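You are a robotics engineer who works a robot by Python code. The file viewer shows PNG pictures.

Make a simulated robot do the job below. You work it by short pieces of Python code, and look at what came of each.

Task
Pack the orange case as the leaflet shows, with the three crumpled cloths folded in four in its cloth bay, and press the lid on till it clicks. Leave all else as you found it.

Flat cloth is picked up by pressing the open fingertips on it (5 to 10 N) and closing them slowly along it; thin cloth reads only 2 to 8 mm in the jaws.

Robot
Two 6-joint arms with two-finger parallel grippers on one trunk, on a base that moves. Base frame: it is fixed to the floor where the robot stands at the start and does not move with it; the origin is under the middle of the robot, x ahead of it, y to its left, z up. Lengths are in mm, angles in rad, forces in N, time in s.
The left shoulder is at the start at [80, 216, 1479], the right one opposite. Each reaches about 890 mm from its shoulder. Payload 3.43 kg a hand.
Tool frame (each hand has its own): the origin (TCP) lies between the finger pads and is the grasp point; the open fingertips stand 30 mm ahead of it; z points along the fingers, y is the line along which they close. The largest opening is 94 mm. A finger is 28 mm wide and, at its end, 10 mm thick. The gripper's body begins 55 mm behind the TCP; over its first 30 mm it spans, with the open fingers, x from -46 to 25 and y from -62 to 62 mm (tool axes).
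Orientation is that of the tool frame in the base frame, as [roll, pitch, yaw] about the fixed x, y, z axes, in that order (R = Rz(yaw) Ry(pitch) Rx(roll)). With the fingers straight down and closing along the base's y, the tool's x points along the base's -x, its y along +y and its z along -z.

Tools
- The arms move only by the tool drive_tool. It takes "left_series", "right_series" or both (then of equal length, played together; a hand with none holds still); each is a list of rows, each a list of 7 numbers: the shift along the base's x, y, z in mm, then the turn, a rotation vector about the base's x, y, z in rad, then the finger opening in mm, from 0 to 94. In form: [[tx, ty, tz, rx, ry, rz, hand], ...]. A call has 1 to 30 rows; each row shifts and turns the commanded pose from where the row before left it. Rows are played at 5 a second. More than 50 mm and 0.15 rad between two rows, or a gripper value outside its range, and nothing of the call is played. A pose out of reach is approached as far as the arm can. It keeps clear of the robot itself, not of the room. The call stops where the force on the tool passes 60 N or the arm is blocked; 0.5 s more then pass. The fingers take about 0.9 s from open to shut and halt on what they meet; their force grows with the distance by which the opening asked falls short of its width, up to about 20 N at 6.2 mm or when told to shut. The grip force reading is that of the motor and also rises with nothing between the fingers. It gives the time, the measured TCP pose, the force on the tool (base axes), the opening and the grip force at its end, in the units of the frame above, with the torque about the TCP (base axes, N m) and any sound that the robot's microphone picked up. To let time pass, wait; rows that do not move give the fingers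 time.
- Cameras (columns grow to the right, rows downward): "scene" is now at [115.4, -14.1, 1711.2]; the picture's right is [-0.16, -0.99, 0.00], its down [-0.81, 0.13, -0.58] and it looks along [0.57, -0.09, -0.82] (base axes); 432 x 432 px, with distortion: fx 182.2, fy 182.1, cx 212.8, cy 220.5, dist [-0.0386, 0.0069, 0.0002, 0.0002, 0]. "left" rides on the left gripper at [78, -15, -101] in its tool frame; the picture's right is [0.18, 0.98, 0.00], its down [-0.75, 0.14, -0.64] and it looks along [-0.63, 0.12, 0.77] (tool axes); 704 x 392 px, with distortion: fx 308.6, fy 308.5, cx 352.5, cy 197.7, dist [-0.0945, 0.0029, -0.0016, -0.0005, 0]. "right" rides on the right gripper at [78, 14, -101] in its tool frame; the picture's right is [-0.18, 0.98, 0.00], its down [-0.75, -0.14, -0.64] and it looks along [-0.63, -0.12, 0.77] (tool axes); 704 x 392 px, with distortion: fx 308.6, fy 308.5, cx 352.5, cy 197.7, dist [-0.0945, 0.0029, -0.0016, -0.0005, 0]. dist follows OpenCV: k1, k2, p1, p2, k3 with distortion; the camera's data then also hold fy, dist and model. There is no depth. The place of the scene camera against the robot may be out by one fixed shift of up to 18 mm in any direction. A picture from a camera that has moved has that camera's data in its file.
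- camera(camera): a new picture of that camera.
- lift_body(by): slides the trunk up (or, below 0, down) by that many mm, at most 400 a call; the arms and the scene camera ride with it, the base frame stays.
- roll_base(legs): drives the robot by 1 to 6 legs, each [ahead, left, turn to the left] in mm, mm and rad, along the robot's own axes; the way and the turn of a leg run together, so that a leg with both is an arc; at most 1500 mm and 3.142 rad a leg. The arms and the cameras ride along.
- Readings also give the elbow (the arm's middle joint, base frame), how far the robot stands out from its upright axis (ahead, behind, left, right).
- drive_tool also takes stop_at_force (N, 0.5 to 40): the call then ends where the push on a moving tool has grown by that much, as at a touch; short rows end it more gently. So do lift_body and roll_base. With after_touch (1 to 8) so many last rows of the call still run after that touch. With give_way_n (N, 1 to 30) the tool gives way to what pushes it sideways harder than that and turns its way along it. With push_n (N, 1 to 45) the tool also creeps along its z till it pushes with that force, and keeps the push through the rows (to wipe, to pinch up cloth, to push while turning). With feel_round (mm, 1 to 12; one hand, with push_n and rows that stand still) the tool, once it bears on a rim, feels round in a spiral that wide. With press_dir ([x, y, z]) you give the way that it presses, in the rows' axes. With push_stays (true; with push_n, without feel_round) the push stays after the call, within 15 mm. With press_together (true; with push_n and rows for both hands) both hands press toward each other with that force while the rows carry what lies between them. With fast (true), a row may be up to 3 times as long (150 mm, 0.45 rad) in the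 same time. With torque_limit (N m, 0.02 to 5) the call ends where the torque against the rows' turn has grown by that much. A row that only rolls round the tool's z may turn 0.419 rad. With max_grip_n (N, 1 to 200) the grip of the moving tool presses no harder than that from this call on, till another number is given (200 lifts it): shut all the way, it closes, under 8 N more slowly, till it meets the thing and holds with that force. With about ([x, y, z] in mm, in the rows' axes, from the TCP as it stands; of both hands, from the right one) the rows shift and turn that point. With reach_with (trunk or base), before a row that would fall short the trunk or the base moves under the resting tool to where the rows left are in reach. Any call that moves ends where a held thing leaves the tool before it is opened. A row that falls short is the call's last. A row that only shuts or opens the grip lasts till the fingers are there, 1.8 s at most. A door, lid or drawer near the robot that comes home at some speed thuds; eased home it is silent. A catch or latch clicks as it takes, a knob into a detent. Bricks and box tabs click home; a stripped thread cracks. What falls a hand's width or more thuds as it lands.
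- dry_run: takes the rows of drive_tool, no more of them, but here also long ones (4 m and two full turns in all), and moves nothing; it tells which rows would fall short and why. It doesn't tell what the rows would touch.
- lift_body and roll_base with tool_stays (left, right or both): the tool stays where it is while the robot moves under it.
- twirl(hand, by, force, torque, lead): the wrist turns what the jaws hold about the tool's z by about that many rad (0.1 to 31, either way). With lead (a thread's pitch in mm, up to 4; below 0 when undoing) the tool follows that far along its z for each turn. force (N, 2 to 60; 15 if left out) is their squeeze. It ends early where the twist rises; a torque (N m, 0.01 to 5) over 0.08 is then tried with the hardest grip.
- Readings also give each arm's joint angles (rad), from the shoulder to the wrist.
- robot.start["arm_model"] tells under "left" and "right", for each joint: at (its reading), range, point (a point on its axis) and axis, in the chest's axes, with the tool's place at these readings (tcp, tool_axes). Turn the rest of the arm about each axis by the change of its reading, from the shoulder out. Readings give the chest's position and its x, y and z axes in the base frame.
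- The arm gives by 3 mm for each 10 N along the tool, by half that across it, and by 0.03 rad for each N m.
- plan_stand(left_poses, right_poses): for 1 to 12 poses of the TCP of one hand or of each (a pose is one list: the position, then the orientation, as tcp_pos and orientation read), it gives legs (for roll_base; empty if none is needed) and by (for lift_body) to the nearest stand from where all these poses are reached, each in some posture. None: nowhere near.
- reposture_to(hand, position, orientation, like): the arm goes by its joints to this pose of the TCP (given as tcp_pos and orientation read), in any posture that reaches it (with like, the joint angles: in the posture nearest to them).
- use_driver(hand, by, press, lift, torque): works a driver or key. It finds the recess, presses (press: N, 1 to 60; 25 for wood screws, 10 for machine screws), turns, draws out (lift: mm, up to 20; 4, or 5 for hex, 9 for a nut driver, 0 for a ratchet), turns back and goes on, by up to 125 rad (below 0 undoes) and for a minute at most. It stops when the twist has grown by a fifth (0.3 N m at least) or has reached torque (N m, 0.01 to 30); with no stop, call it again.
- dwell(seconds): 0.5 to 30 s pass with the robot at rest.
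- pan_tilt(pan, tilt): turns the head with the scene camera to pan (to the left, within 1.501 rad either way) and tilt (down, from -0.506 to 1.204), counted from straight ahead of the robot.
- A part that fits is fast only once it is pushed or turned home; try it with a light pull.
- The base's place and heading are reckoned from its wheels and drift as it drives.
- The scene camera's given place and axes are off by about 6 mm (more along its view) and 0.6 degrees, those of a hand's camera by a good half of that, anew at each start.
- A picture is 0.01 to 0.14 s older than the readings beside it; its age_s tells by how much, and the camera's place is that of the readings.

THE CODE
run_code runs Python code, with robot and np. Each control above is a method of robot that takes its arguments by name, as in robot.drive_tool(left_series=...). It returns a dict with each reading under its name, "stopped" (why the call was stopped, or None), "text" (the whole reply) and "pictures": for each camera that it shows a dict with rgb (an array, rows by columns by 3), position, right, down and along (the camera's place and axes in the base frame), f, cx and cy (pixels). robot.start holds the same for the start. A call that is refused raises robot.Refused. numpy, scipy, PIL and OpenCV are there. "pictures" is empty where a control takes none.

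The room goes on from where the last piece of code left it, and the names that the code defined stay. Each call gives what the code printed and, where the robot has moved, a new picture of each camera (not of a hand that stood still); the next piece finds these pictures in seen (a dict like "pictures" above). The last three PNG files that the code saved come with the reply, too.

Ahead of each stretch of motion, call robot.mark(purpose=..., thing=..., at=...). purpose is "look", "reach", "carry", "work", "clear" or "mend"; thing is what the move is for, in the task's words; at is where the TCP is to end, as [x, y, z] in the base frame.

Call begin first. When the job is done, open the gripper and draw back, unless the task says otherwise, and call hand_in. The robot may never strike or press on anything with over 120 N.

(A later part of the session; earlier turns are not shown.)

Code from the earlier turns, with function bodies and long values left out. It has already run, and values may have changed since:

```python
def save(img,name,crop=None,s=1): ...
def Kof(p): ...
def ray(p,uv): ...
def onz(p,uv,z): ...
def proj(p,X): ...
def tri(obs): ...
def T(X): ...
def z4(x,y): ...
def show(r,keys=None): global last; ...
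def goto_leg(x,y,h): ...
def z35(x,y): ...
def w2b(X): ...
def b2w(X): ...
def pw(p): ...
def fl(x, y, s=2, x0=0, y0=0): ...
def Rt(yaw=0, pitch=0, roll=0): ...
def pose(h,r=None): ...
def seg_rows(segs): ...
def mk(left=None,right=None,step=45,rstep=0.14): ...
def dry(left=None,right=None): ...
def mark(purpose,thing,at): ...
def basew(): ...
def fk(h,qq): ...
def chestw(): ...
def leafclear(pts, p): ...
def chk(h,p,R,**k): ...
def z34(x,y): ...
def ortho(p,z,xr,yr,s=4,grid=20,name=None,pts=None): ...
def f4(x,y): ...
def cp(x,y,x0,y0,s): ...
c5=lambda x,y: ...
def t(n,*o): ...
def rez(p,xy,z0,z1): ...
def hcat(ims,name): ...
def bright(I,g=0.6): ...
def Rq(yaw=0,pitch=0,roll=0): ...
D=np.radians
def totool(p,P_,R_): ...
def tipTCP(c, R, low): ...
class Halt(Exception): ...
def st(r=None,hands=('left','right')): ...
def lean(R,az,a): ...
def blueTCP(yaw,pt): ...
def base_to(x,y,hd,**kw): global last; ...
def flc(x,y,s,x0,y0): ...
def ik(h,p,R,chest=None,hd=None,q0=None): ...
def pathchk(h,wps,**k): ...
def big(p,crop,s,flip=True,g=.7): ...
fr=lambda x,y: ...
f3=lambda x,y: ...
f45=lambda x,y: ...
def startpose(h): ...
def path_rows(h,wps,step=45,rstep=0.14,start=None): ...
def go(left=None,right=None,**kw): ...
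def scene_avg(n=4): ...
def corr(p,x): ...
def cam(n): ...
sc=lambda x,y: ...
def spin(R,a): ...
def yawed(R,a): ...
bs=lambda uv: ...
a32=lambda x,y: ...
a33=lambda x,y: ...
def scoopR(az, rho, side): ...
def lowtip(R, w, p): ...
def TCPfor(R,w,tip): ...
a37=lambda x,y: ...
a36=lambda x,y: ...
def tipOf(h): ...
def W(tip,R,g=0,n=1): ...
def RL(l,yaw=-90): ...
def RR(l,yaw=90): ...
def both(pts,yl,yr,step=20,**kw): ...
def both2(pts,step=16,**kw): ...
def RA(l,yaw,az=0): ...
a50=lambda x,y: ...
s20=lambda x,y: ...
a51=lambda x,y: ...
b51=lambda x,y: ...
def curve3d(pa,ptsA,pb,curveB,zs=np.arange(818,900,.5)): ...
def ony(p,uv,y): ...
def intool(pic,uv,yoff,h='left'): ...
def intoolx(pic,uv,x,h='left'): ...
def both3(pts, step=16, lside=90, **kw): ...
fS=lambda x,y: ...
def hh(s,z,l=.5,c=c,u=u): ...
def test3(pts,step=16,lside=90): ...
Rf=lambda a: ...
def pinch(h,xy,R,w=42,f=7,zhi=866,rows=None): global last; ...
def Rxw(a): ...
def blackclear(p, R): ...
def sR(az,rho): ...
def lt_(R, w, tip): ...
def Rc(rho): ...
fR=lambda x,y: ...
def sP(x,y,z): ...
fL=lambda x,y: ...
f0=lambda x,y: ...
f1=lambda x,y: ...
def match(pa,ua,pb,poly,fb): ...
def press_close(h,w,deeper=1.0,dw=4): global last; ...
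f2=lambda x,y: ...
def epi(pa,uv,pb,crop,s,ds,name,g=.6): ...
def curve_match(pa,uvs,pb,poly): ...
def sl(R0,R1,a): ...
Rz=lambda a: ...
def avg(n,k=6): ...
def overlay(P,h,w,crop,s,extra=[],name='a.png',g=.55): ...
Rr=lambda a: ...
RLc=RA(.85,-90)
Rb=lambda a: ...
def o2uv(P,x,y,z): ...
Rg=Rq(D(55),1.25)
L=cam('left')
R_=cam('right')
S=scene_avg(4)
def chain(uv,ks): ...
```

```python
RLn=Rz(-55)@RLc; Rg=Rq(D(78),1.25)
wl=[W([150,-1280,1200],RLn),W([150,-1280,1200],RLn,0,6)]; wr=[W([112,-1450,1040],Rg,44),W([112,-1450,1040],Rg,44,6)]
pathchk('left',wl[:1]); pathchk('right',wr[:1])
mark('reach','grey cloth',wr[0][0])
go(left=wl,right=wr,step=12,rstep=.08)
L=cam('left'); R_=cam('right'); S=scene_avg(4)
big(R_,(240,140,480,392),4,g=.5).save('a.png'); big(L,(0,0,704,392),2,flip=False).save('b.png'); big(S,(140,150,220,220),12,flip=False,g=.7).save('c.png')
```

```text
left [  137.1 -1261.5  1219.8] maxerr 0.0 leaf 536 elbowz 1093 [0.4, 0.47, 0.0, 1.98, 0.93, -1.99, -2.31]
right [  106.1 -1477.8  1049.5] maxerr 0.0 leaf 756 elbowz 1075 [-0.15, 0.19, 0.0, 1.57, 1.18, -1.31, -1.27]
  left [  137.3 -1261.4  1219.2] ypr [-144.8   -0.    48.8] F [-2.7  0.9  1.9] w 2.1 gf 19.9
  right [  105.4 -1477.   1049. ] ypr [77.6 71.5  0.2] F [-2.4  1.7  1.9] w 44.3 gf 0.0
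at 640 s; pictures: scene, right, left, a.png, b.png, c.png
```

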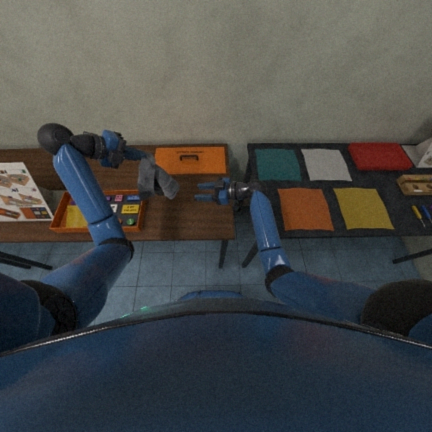

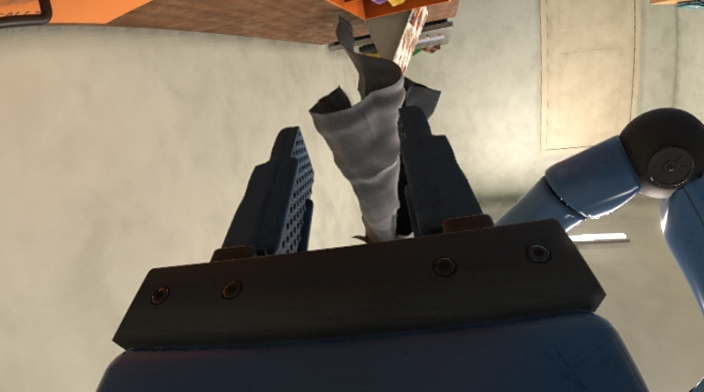

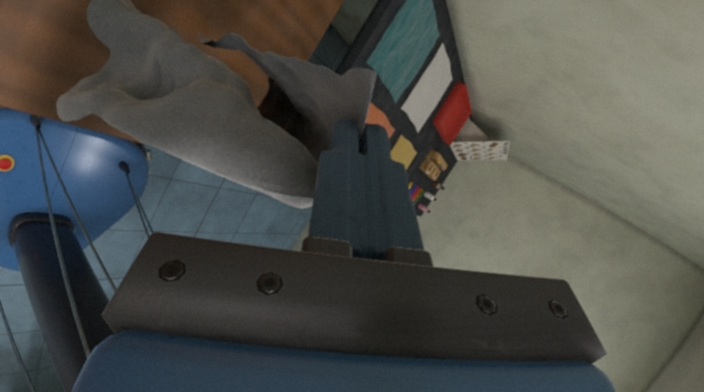

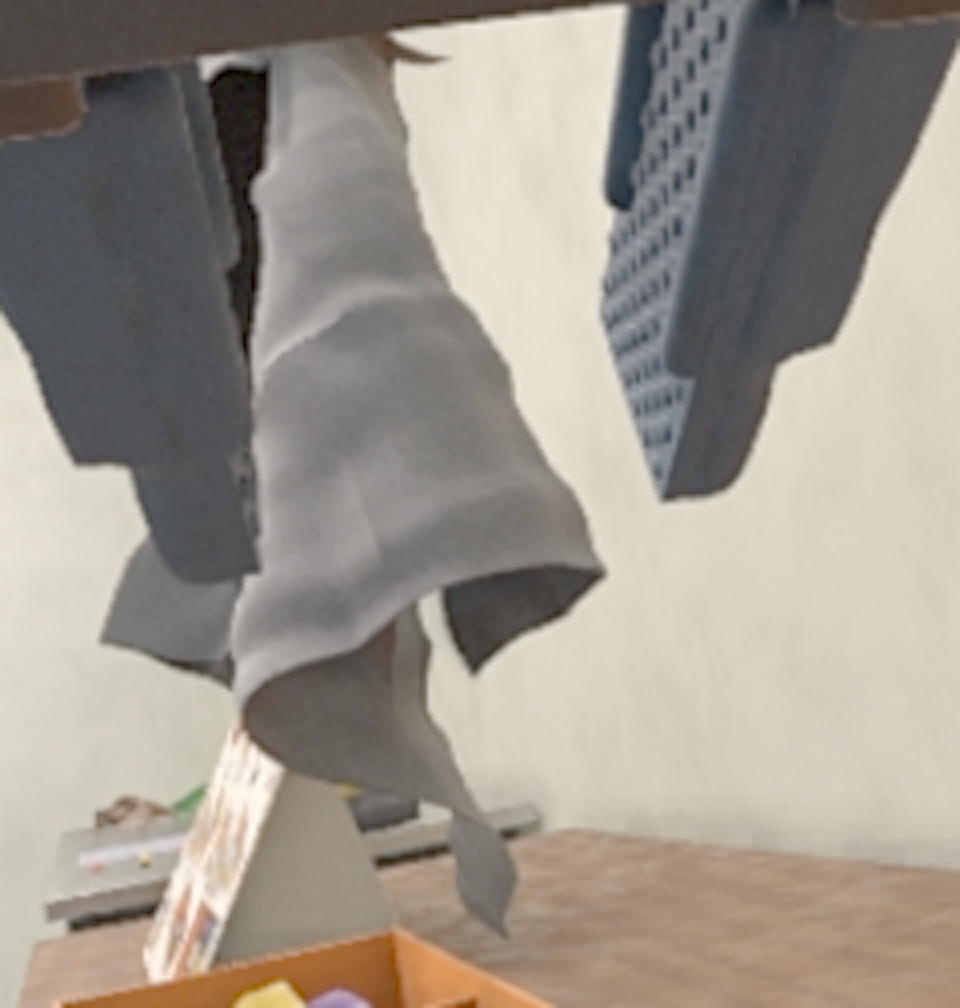

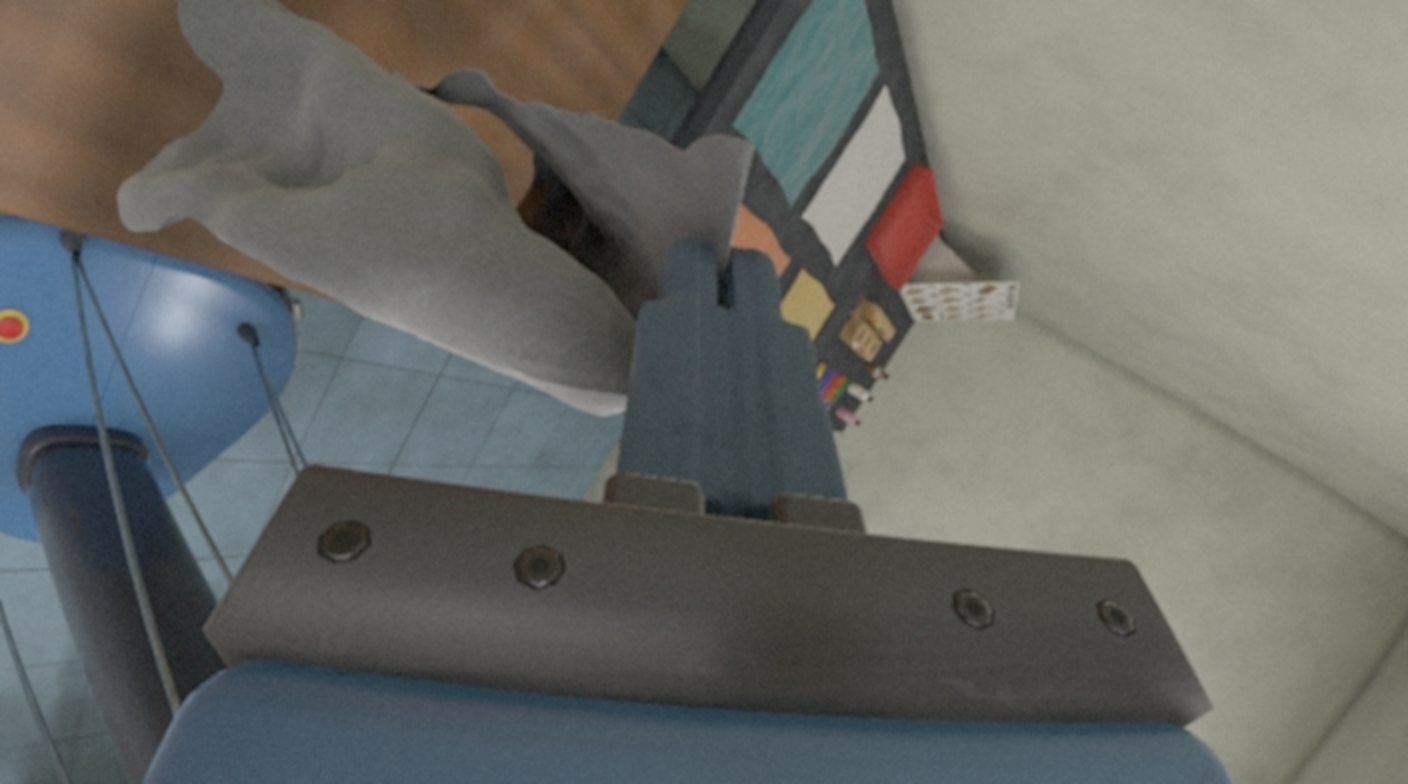

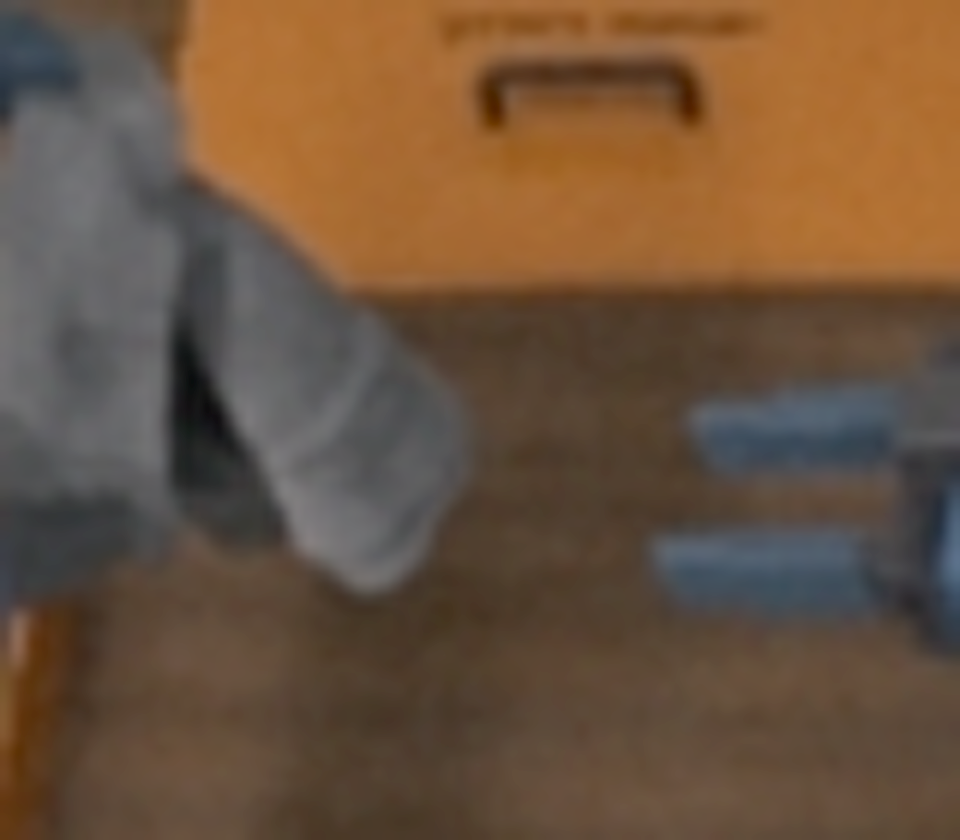

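```python
r=robot.dwell(seconds=1.5); last=r
L=cam('left'); R_=cam('right'); S=scene_avg(8)
big(R_,(240,140,480,392),4,g=.5).save('a.png'); big(S,(125,150,205,220),12,flip=False,g=.7).save('c.png')
def chainS(uv,zs):
    for z in zs:
        X=onz(S,uv,z); u=np.ravel(proj(R_,X)); v=np.ravel(proj(L,X)); print(X,'R',np.round(((703-u[0]+.5-240)*4,(391-u[1]+.5-140)*4)),'L',np.round((v+.5)*2),'dtip %.0f'%np.linalg.norm(X-tipOf('left')))
chainS(cp(165,545,140,150,12),range(980,1070,15))
t('B',(R_,fl(475,672,4,240,140)),(L,cp(395,72,0,0,2)))
t('fold',(R_,fl(605,572,4,240,140)),(S,cp(470,440,140,150,12)))
t('loop',(R_,fl(245,720,4,240,140)),(S,cp(365,592,140,150,12)))
t('nearloop',(R_,fl(103,640,4,240,140)),(L,cp(122,210,0,0,2)))
```

```text
[  138.7 -1247.8   980. ] R [374. 809.] L [233.  51.] dtip 222
[  128.2 -1253.6   995. ] R [330. 756.] L [248.  92.] dtip 207
[  117.7 -1259.4  1010. ] R [285. 703.] L [264. 135.] dtip 193
[  107.2 -1265.2  1025. ] R [239. 647.] L [281. 179.] dtip 180
[   96.7 -1271.   1040. ] R [193. 590.] L [299. 225.] dtip 168
[   86.2 -1276.8  1055. ] R [145. 532.] L [318. 271.] dtip 158
B [  161.4 -1293.2  1009.5] [2.8 2.8]
fold [  159.8 -1367.9  1019.3] [4.9 4.9]
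loop [   98.2 -1331.6  1007.3] [0.1 0.1]
nearloop [   77.8 -1218.9  1034.3] [2.5 2.5]
at 641 s; pictures: scene, a.png, c.png
```

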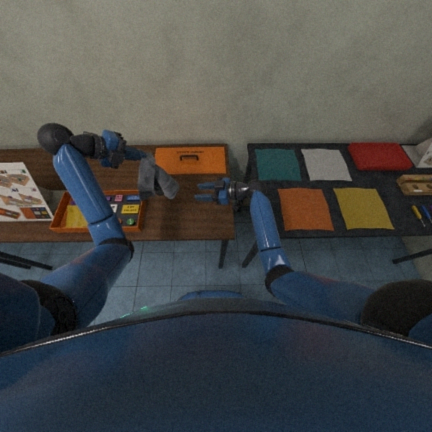

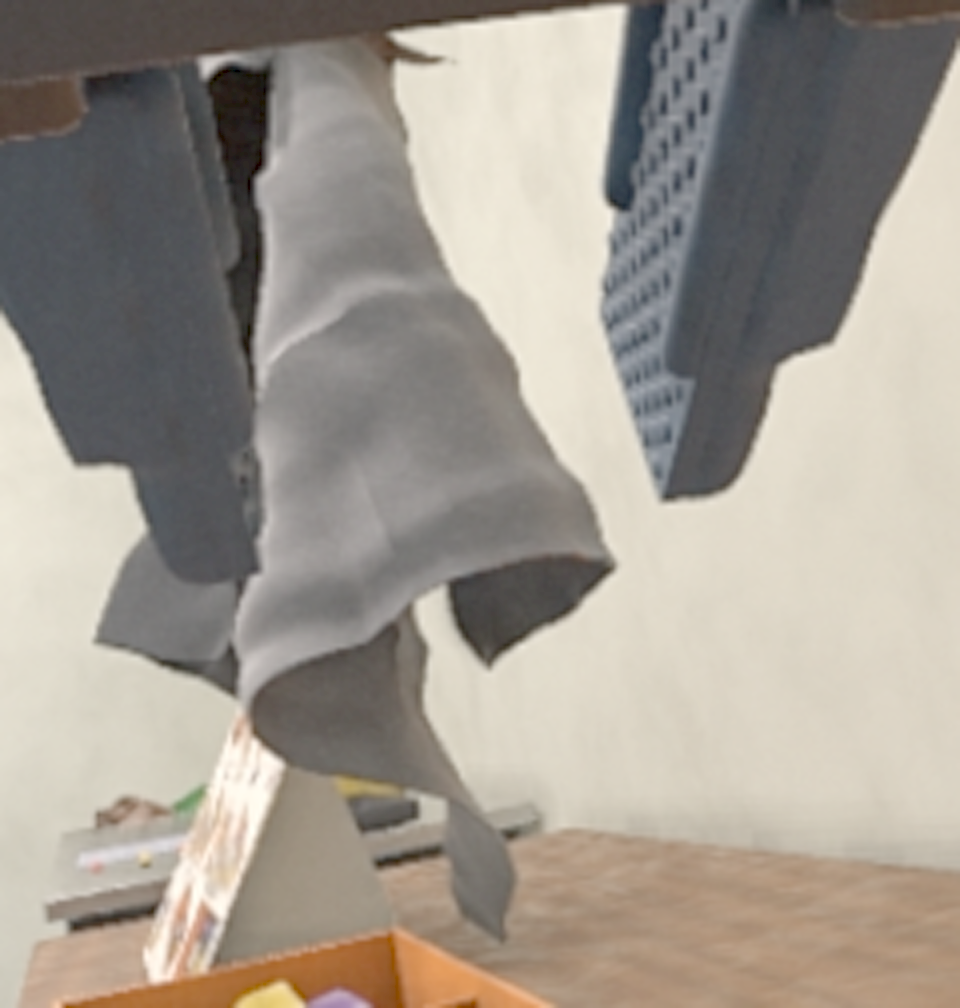

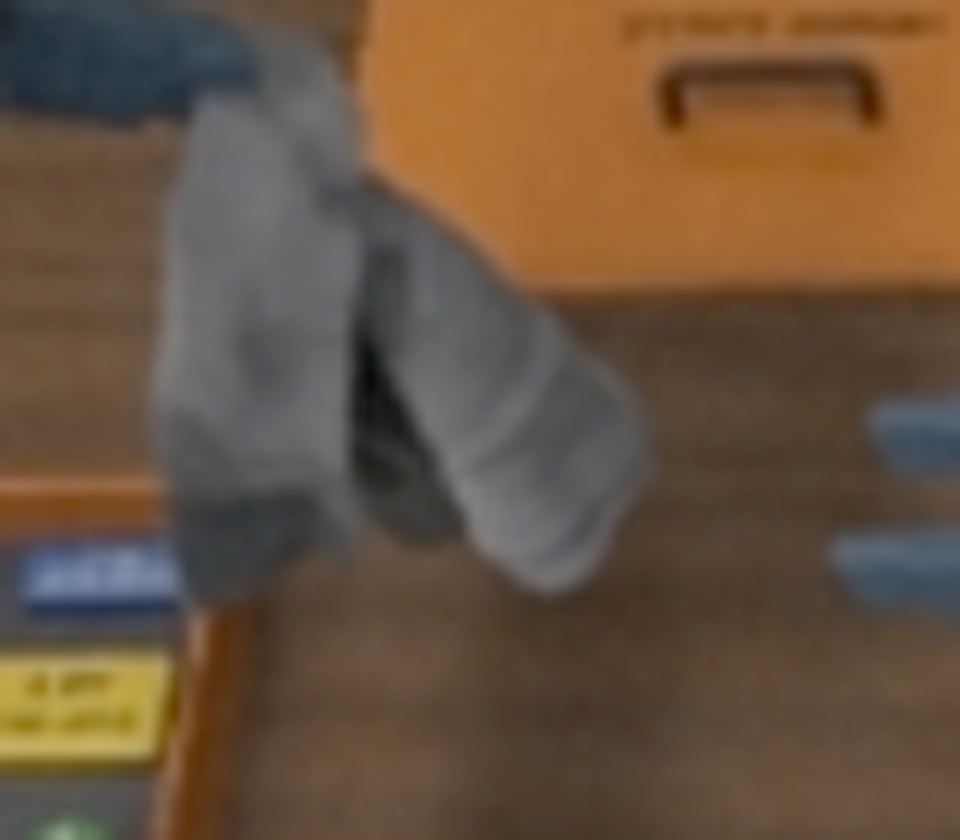

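```python
T0=np.array([111.1,-1271.1,1200.6]); T1=tipOf('left'); Rr_=Rz(-53.4)
a0=Rr_@(np.array([85.5,-1310.7,955.1])-T0)+T1; a1=Rr_@(np.array([130.9,-1233.7,943.8])-T0)+T1
def inter(o1,d1,o2,d2):
    A=np.array([d1,-d2]).T; s=np.linalg.lstsq(A,o2-o1,rcond=None)[0]; P=o1+s[0]*d1; Q=o2+s[1]*d2; return (P+Q)/2,np.linalg.norm(P-Q)
d2=ray(R_,fl(500,938,4,240,140))[0]
Cc,e=inter(a0,a1-a0,np.array(R_['position']),d2); print(Cc,e,T1)
u=np.ravel(proj(S,Cc)); print('S',np.round(((u[0]+.5-125)*12,(u[1]+.5-150)*12)),'L',proj(L,Cc)*2)
for pt in (1.45,1.57,1.8):
    R=Rq(D(80),pt); chk('right',Cc+[0,0,10]-18*R[:,2],R)
big(R_,(330,310,400,392),10,g=.5).save('a.png')
```

```text
[  157.9 -1277.1   947.3] 0.7898202879317275 [  150.4 -1279.9  1199.3]
S [452. 551.] L [[291.7  29.4]]
right [  154.8 -1294.7   959.5] err 9.5 [-0.48, 0.76, 0.0, 0.22, 1.85, -0.95, -2.21] elbow [ -106.9 -1604.2  1201.4] leaf 580
right [  154.8 -1294.8   957.3] err 21.9 [-0.48, 0.73, 0.0, 0.22, 1.97, -0.99, -2.29] elbow [ -113.1 -1606.2  1194.2] leaf 580
right [  154.9 -1294.3   953.2] err 48.4 [-0.49, 0.69, 0.0, 0.22, 2.17, -1.07, -2.41] elbow [ -124.2 -1607.7  1183. ] leaf 580
at 641 s; pictures: a.png
```

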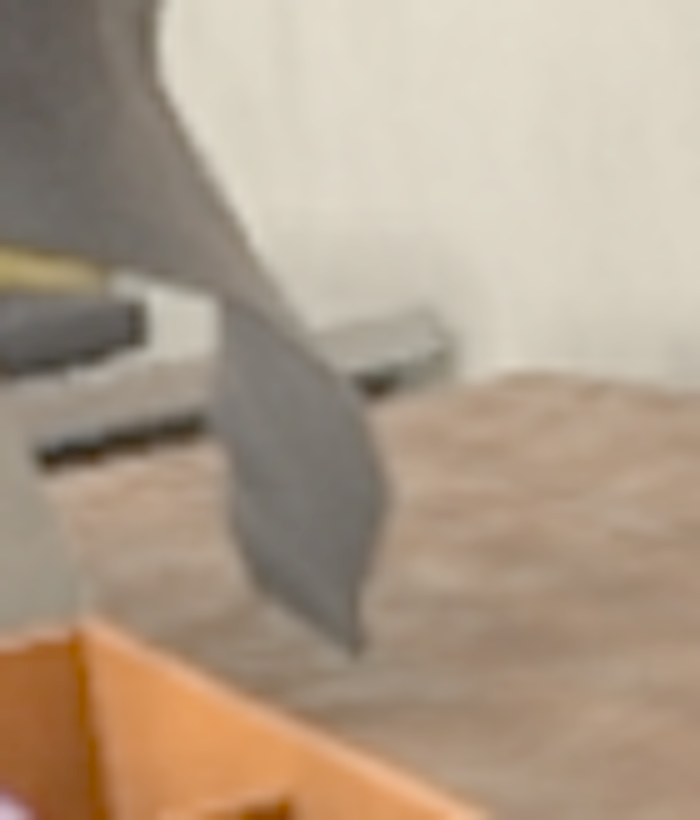

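```python
for tip in ([130,-1380,1200],[130,-1380,1230],[140,-1400,1230],[120,-1400,1210],[150,-1420,1240]):
    chk('left',W(tip,RLn)[0],RLn)
    Cx=Cc+np.array(tip)-T1
    for pt in (1.57,1.75):
        R=Rq(D(80),pt); print('   ',end=''); chk('right',Cx+[0,0,10]-18*R[:,2],R)
```

```text
left [  117.1 -1361.5  1219.8] err 0.0 [0.17, 0.38, 0.0, 2.15, 0.81, -1.93, -2.16] elbow [ -181.  -1269.2  1116.1] leaf 625
   right [  134.4 -1394.9   958. ] err 0.0 [-0.29, 0.51, 0.0, 0.57, 1.8, -1.17, -2.11] elbow [ -153.5 -1669.5  1140.3] leaf 682
   right [  134.5 -1394.6   954.7] err 13.8 [-0.31, 0.64, 0.0, 0.22, 2.02, -1.3, -2.38] elbow [ -119.3 -1657.   1169.4] leaf 681
left [  117.1 -1361.5  1249.8] err 0.7 [0.17, 0.45, 0.0, 2.17, 0.83, -1.99, -2.09] elbow [ -160.2 -1265.8  1128.1] leaf 636
   right [  134.4 -1394.9   988. ] err 0.0 [-0.29, 0.42, 0.0, 0.83, 1.72, -1.14, -1.92] elbow [ -179.6 -1677.1  1123. ] leaf 683
   right [  134.5 -1394.6   984.7] err 0.0 [-0.3, 0.59, 0.0, 0.38, 1.99, -1.31, -2.27] elbow [ -132.1 -1661.7  1157.6] leaf 682
left [  127.1 -1381.5  1249.8] err 0.0 [0.12, 0.46, 0.0, 2.14, 0.79, -1.96, -2.08] elbow [ -154.3 -1275.7  1131. ] leaf 648
   right [  144.4 -1414.9   988. ] err 0.0 [-0.25, 0.44, 0.0, 0.8, 1.71, -1.19, -1.93] elbow [ -171.3 -1683.7  1126.8] leaf 702
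   right [  144.5 -1414.6   984.7] err 0.5 [-0.26, 0.67, 0.0, 0.22, 1.98, -1.37, -2.33] elbow [ -107.6 -1666.6  1177.7] leaf 701
left [  107.1 -1381.5  1229.8] err 0.0 [0.13, 0.38, 0.0, 2.2, 0.79, -1.95, -2.1] elbow [ -180.4 -1277.5  1115.9] leaf 649
   right [  124.4 -1414.9   968. ] err 0.0 [-0.26, 0.4, 0.0, 0.79, 1.73, -1.18, -1.98] elbow [ -184.4 -1685.   1119.3] leaf 703
   right [  124.5 -1414.6   964.7] err 1.5 [-0.27, 0.63, 0.0, 0.22, 1.99, -1.38, -2.37] elbow [ -118.7 -1666.7  1167.6] leaf 702
left [  137.1 -1401.5  1259.8] err 0.0 [0.07, 0.5, 0.0, 2.12, 0.76, -1.95, -2.05] elbow [ -141.9 -1285.3  1138.6] leaf 662
   right [  154.4 -1434.9   998. ] err 0.0 [-0.2, 0.45, 0.0, 0.82, 1.68, -1.22, -1.89] elbow [ -168.2 -1691.8  1127.6] leaf 722
   right [  154.5 -1434.6   994.7] err 0.0 [-0.21, 0.6, 0.0, 0.39, 1.93, -1.37, -2.22] elbow [ -122.3 -1681.3  1161.6] leaf 721
at 641 s; pictures: none, as the robot has not moved
```

```python
Rg=Rq(D(80),1.55); Tn=np.array([130,-1390,1228.]); Cx=Cc+Tn-T1
so=Cx+[0,0,8]-60*Rg[:,2]
wr=[W(so+[0,-14,6],Rg,50),W(so,Rg,50),W(so,Rg,50,6)]
wl=[W(T1+[-4,-25,10],RLn),W(Tn,RLn),W(Tn,RLn,0,6)]
mark('reach','grey cloth',Cx+[0,0,8]-18*Rg[:,2])
go(left=wl,right=wr,step=11,rstep=.08)
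r=robot.dwell(seconds=1.5); last=r
L=cam('left'); R_=cam('right'); S=scene_avg(4)
big(R_,(240,140,480,392),4,g=.5).save('a.png'); big(S,(155,145,235,215),12,flip=False,g=.7).save('c.png'); print(proj(R_,Cx),proj(S,Cx))
```

```text
left [  116.8 -1371.5  1248. ] ypr [-145.2    0.1   48.7] F [-2.3  0.6  0.8] w 2.1 gf 19.5
  right [  122.8 -1475.7   985.4] ypr [75.7 88.7  4.7] F [-0.7  1.1  3.5] w 50.3 gf 0.0
[[352.1  90.7]] [[184.7 195.1]]
at 647 s; pictures: scene, right, left, a.png, c.png
```

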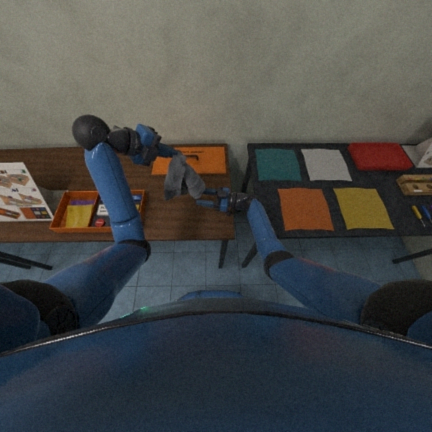

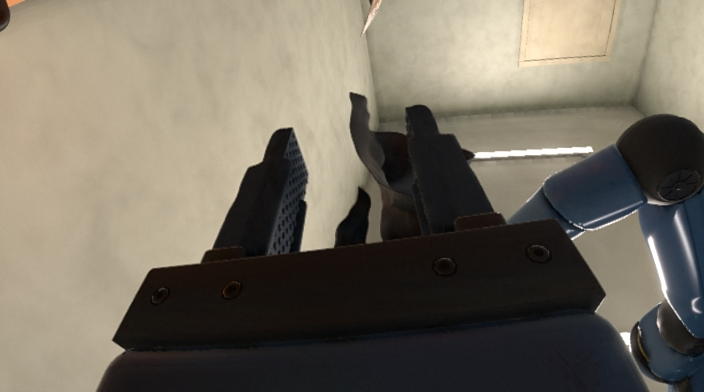

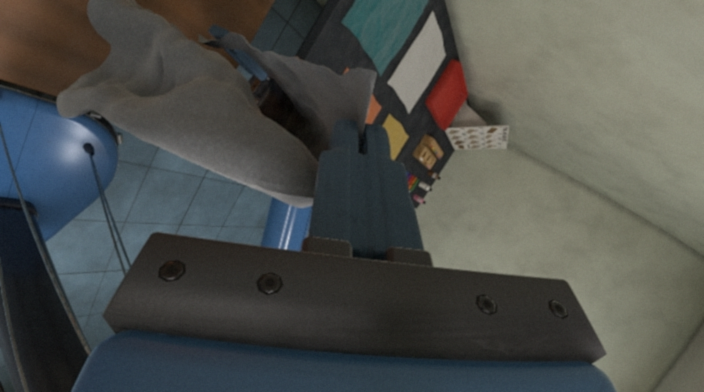

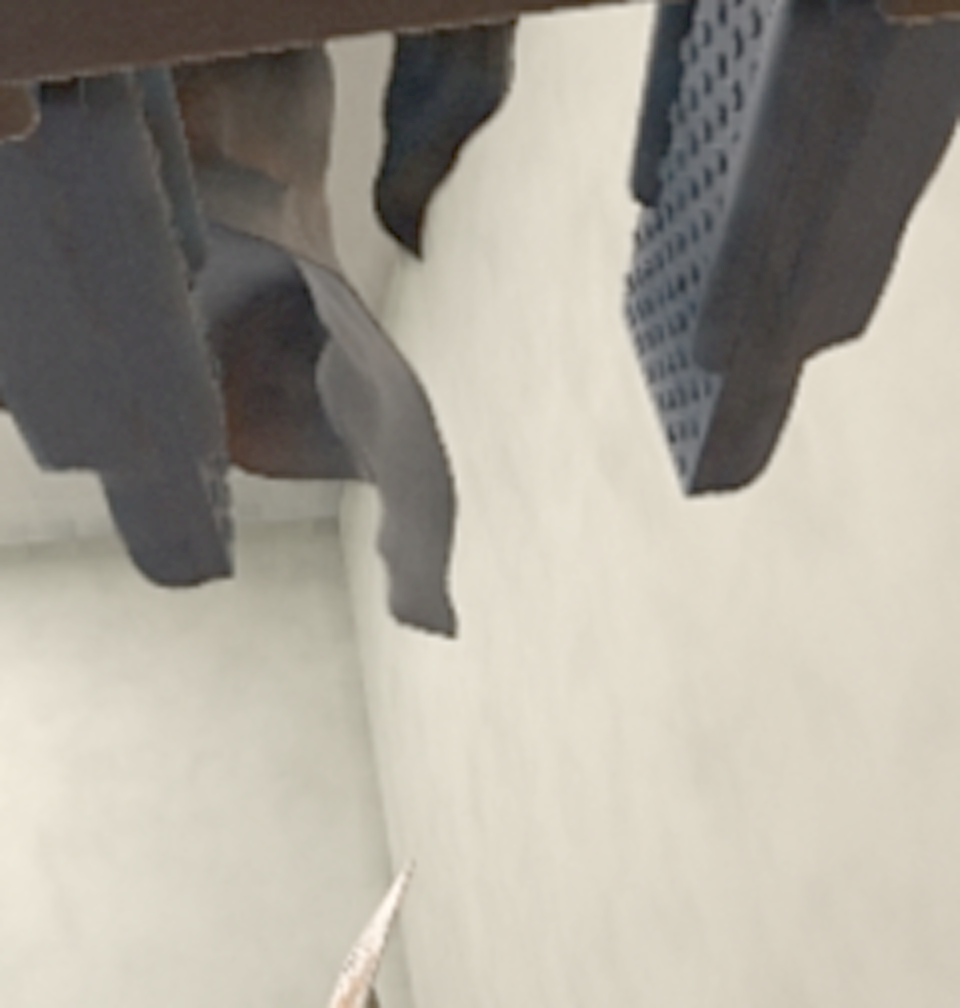

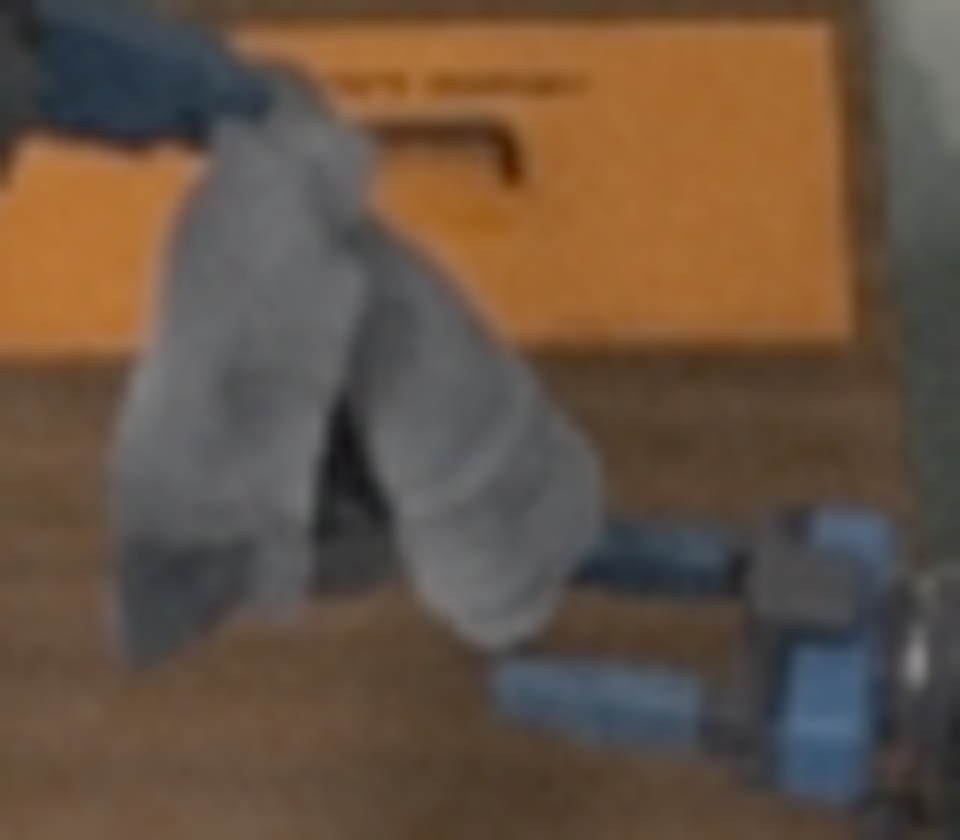

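```python
d2=ray(R_,fl(455,637,4,240,140))[0]; o=np.array(R_['position']); Cn=o+d2*((Cx-o)@d2); print(Cn,Cx)
tip=Cn+[0,0,6]+11*Rg[:,2]
pm=tipOf('right'); pc=startpose('right')[0]+30*Rg[:,2]; print(pm-pc)
go(right=[W(tip-28*Rg[:,2],Rg,40),W(tip,Rg,36)],step=14)
R2=cam('right')
go(right=[W(tip,Rg,16,1),W(tip,Rg,0,2)])
R_=cam('right')
hcat([big(R2,(280,140,440,392),4,g=.5),big(R_,(280,140,440,392),4,g=.5)],'a.png')
```

```text
[  139.2 -1387.8   976.4] [  137.6 -1387.2   976. ]
[-0.2  0.  -0.1]
  right [  135.9 -1406.2   982.3] ypr [88.4 88.8 -8.4] F [ 0.2 -0.3  0.5] w 36.3 gf 0.2
  right [  136.  -1406.5   983. ] ypr [86.9 88.9 -6.8] F [0.1 0.  0. ] w 5.5 gf 19.9
at 650 s; pictures: scene, right, a.png
```

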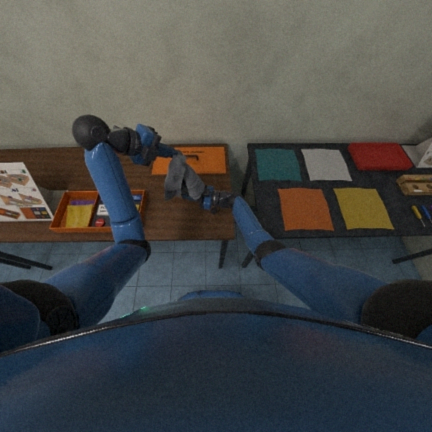

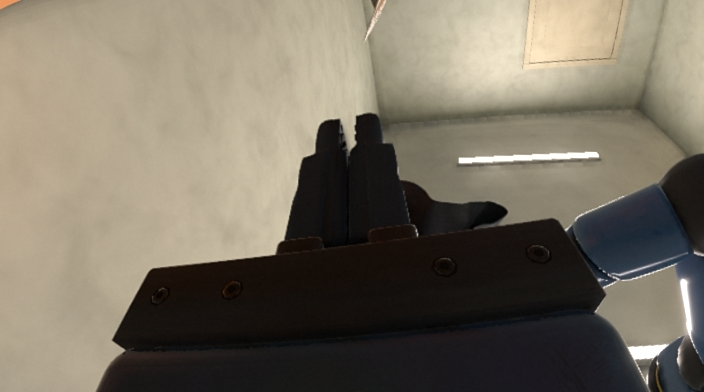

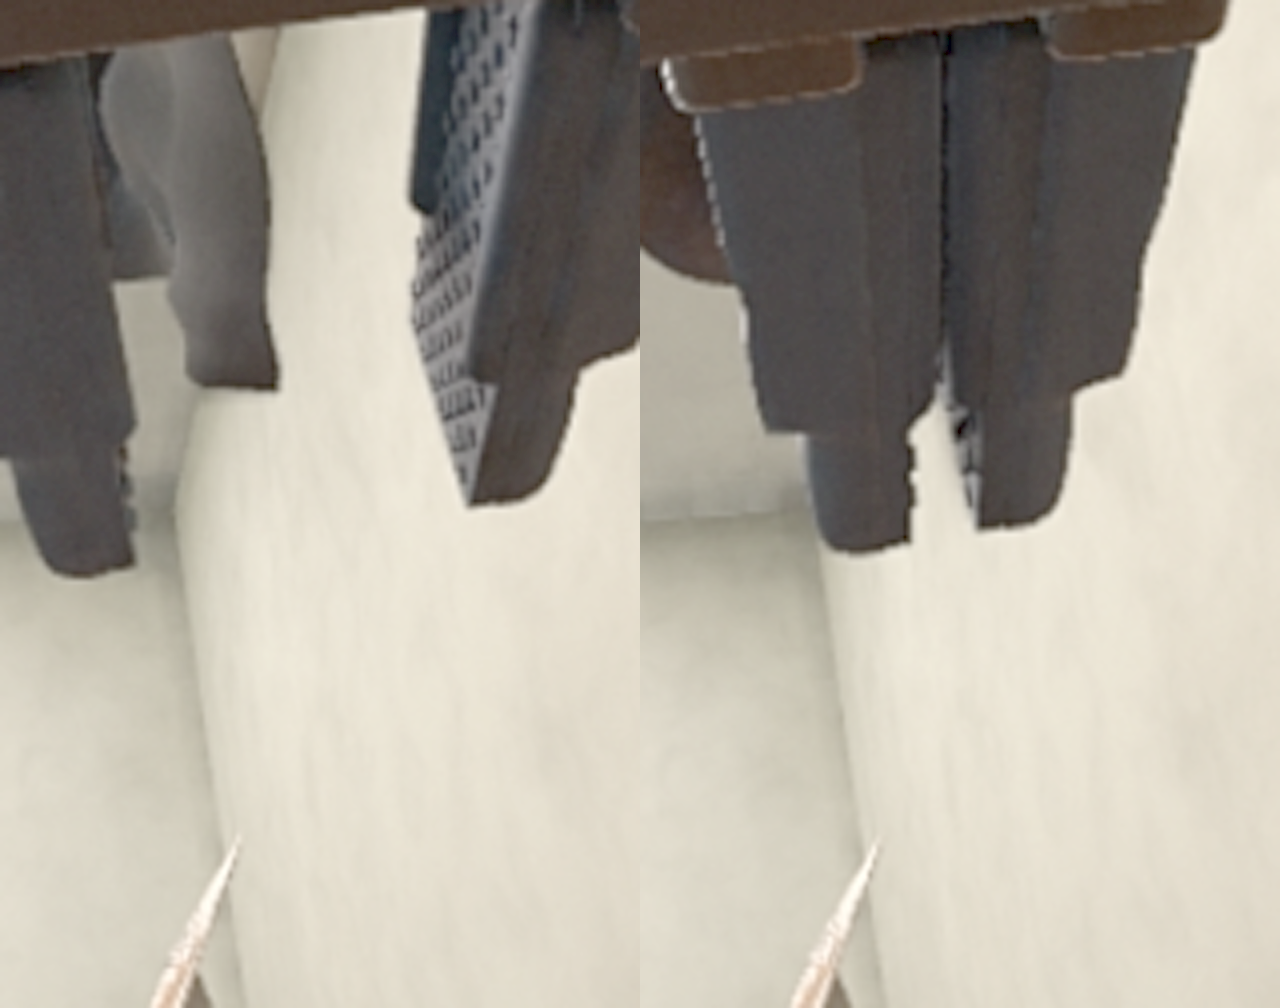

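```python
d3=ray(R2,fl(277,388,4,280,140))[0]
X,e=inter(o,d2,np.array(R2['position']),d3); p,R=pose('right'); print(X,e,R.T@(X-p))
for x in (-14,-7,0,7,14): print(x,intoolx(R2,fl(277,388,4,280,140),x,'right'))
R_=avg('right',6); S=scene_avg(8); L=avg('left',4)
big(R_,(300,150,420,300),6,g=.35).save('a.png'); big(S,(165,170,225,215),16,flip=False,g=.6).save('c.png'); big(L,(100,0,320,140),5,flip=False,g=.6).save('b.png')
```

```text
[  138.  -1390.5   975.5] 0.8938628357056583 [ 7.2  0.8 16.3]
-14 [-14.   -2.6  50.8]
-7 [-7.  -1.3 39.4]
0 [ 0.  -0.1 28. ]
7 [ 7.   1.2 16.5]
14 [14.   2.4  5.1]
at 650 s; pictures: a.png, c.png, b.png
```

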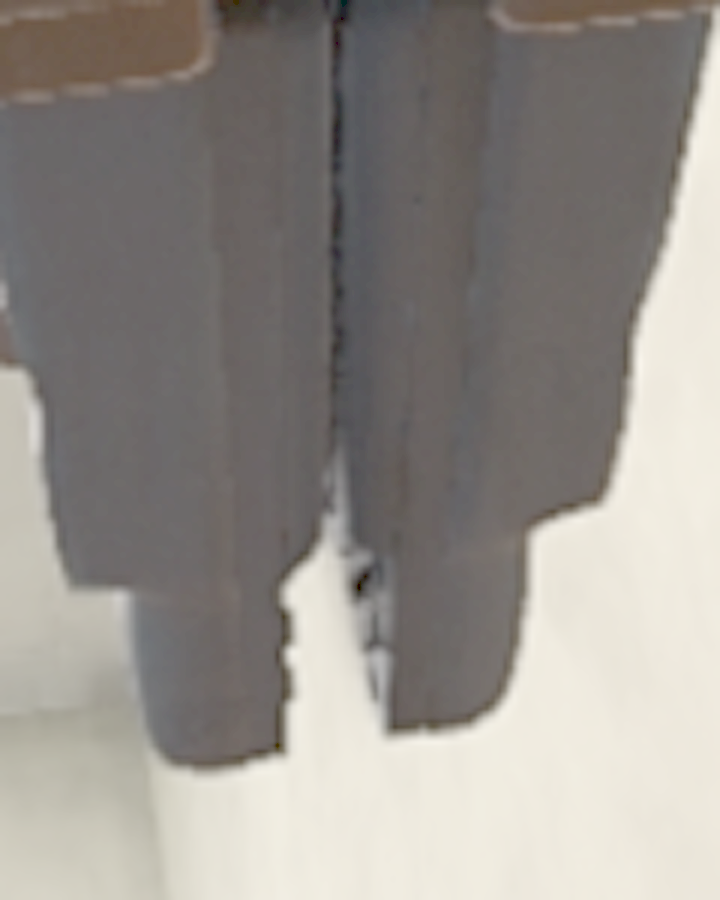

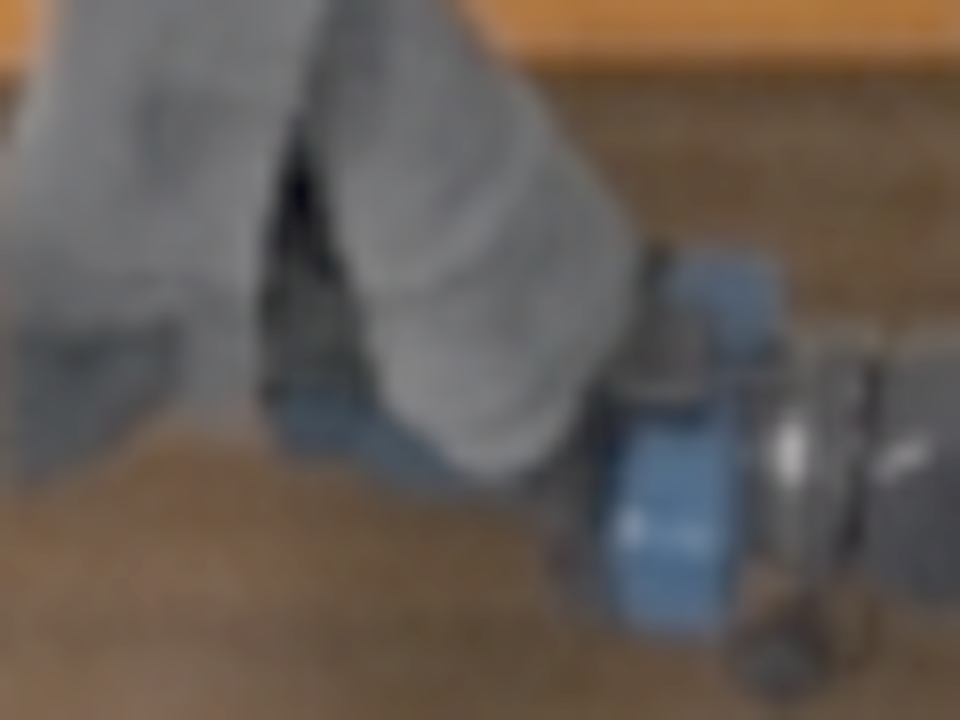

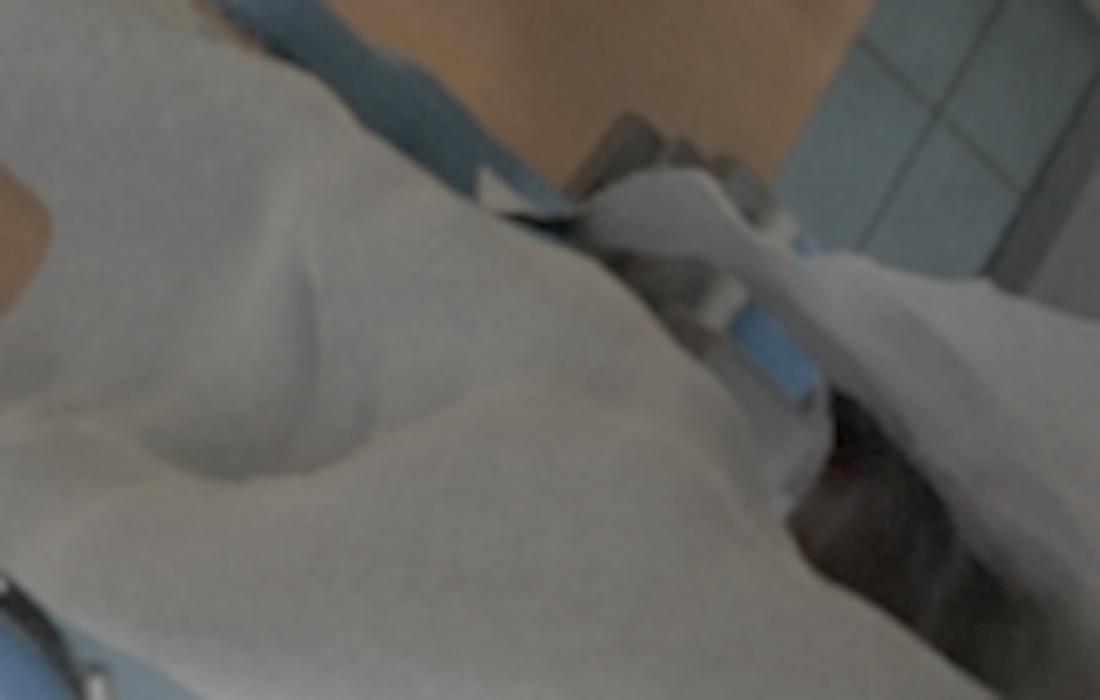

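```python
RL0=startpose('left')[1]; RR0=startpose('right')[1]
RL1=Rq(D(-60),1.25); RR1=RA(.85,90)
Lp=[(130,-1340,1215),(128,-1310,1160),(120,-1320,1090),(108,-1345,1035)]
Rp=[(142,-1480,1035),(145,-1530,1120),(148,-1515,1180),(150,-1475,1205)]
al=[.2,.5,.8,1]; ar=[.35,.7,.92,1]
wl=[W(p,sl(RL0,RL1,a)) for p,a in zip(Lp,al)]; wr=[W(p,sl(RR0,RR1,a)) for p,a in zip(Rp,ar)]
pathchk('left',wl); pathchk('right',wr)
rl,rr=mk(wl,wr,22,.14); print(len(rl),robot.dry_run(left_series=rl[:30],right_series=rr[:30])['text'][:400])
```

```text
left [  118.1 -1319.5  1233.3] maxerr 0.0 leaf 577 elbowz 1125 [0.31, 0.43, 0.0, 2.08, 0.99, -1.97, -1.89]
left [  116.4 -1286.9  1175.3] maxerr 0.0 leaf 505 elbowz 1107 [0.42, 0.32, 0.0, 1.93, 1.11, -1.86, -1.67]
left [  107.2 -1295.5  1101.7] maxerr 0.0 leaf 485 elbowz 1088 [0.44, 0.17, 0.0, 1.81, 1.18, -1.68, -1.46]
left [   93.8 -1320.3  1044.5] maxerr 0.0 leaf 489 elbowz 1079 [0.41, 0.05, 0.0, 1.73, 1.23, -1.52, -1.33]
right [  130.4 -1504.2  1048.4] maxerr 0.0 leaf 714 elbowz 1087 [-0.15, 0.16, 0.0, 1.69, 0.92, -1.21, -1.37]
right [  126.7 -1542.4  1140.3] maxerr 0.0 leaf 803 elbowz 1086 [-0.29, 0.21, 0.0, 2.1, 0.24, -1.51, -1.17]
right [  126.4 -1518.3  1200.5] maxerr 0.0 leaf 821 elbowz 1097 [-0.52, 0.35, 0.0, 2.14, -0.26, -1.7, -1.19]
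right [  127.5 -1475.   1224.8] maxerr 0.0 leaf 782 elbowz 1120 [-0.67, 0.45, 0.0, 2.04, -0.48, -1.74, -1.19]
18 every row is in reach
at 650 s; pictures: scene
```

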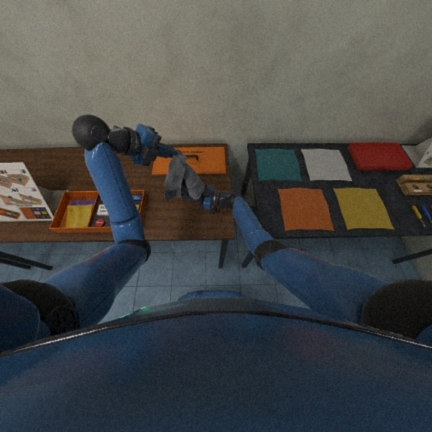

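```python
mark('work','grey cloth',wr[-1][0])
go(left=wl,right=wr,step=22,rstep=.13)
L=cam('left'); R_=cam('right'); S=scene_avg(4)
big(L,(0,0,704,392),2).save('a.png'); big(R_,(0,0,704,392),2,flip=False).save('b.png'); big(S,(140,130,260,240),8,flip=False,g=.6).save('c.png')
```

```text
left [   94.3 -1321.2  1044.7] ypr [-59.6  71.6  -0.5] F [-1.   0.7  2.7] w 2.0 gf 20.1
  right [  126.3 -1474.6  1225.7] ypr [ 90.    0.2 -48.9] F [-0.9 -0.9  0.5] w 1.8 gf 19.8
at 655 s; pictures: scene, right, left, a.png, b.png, c.png
```

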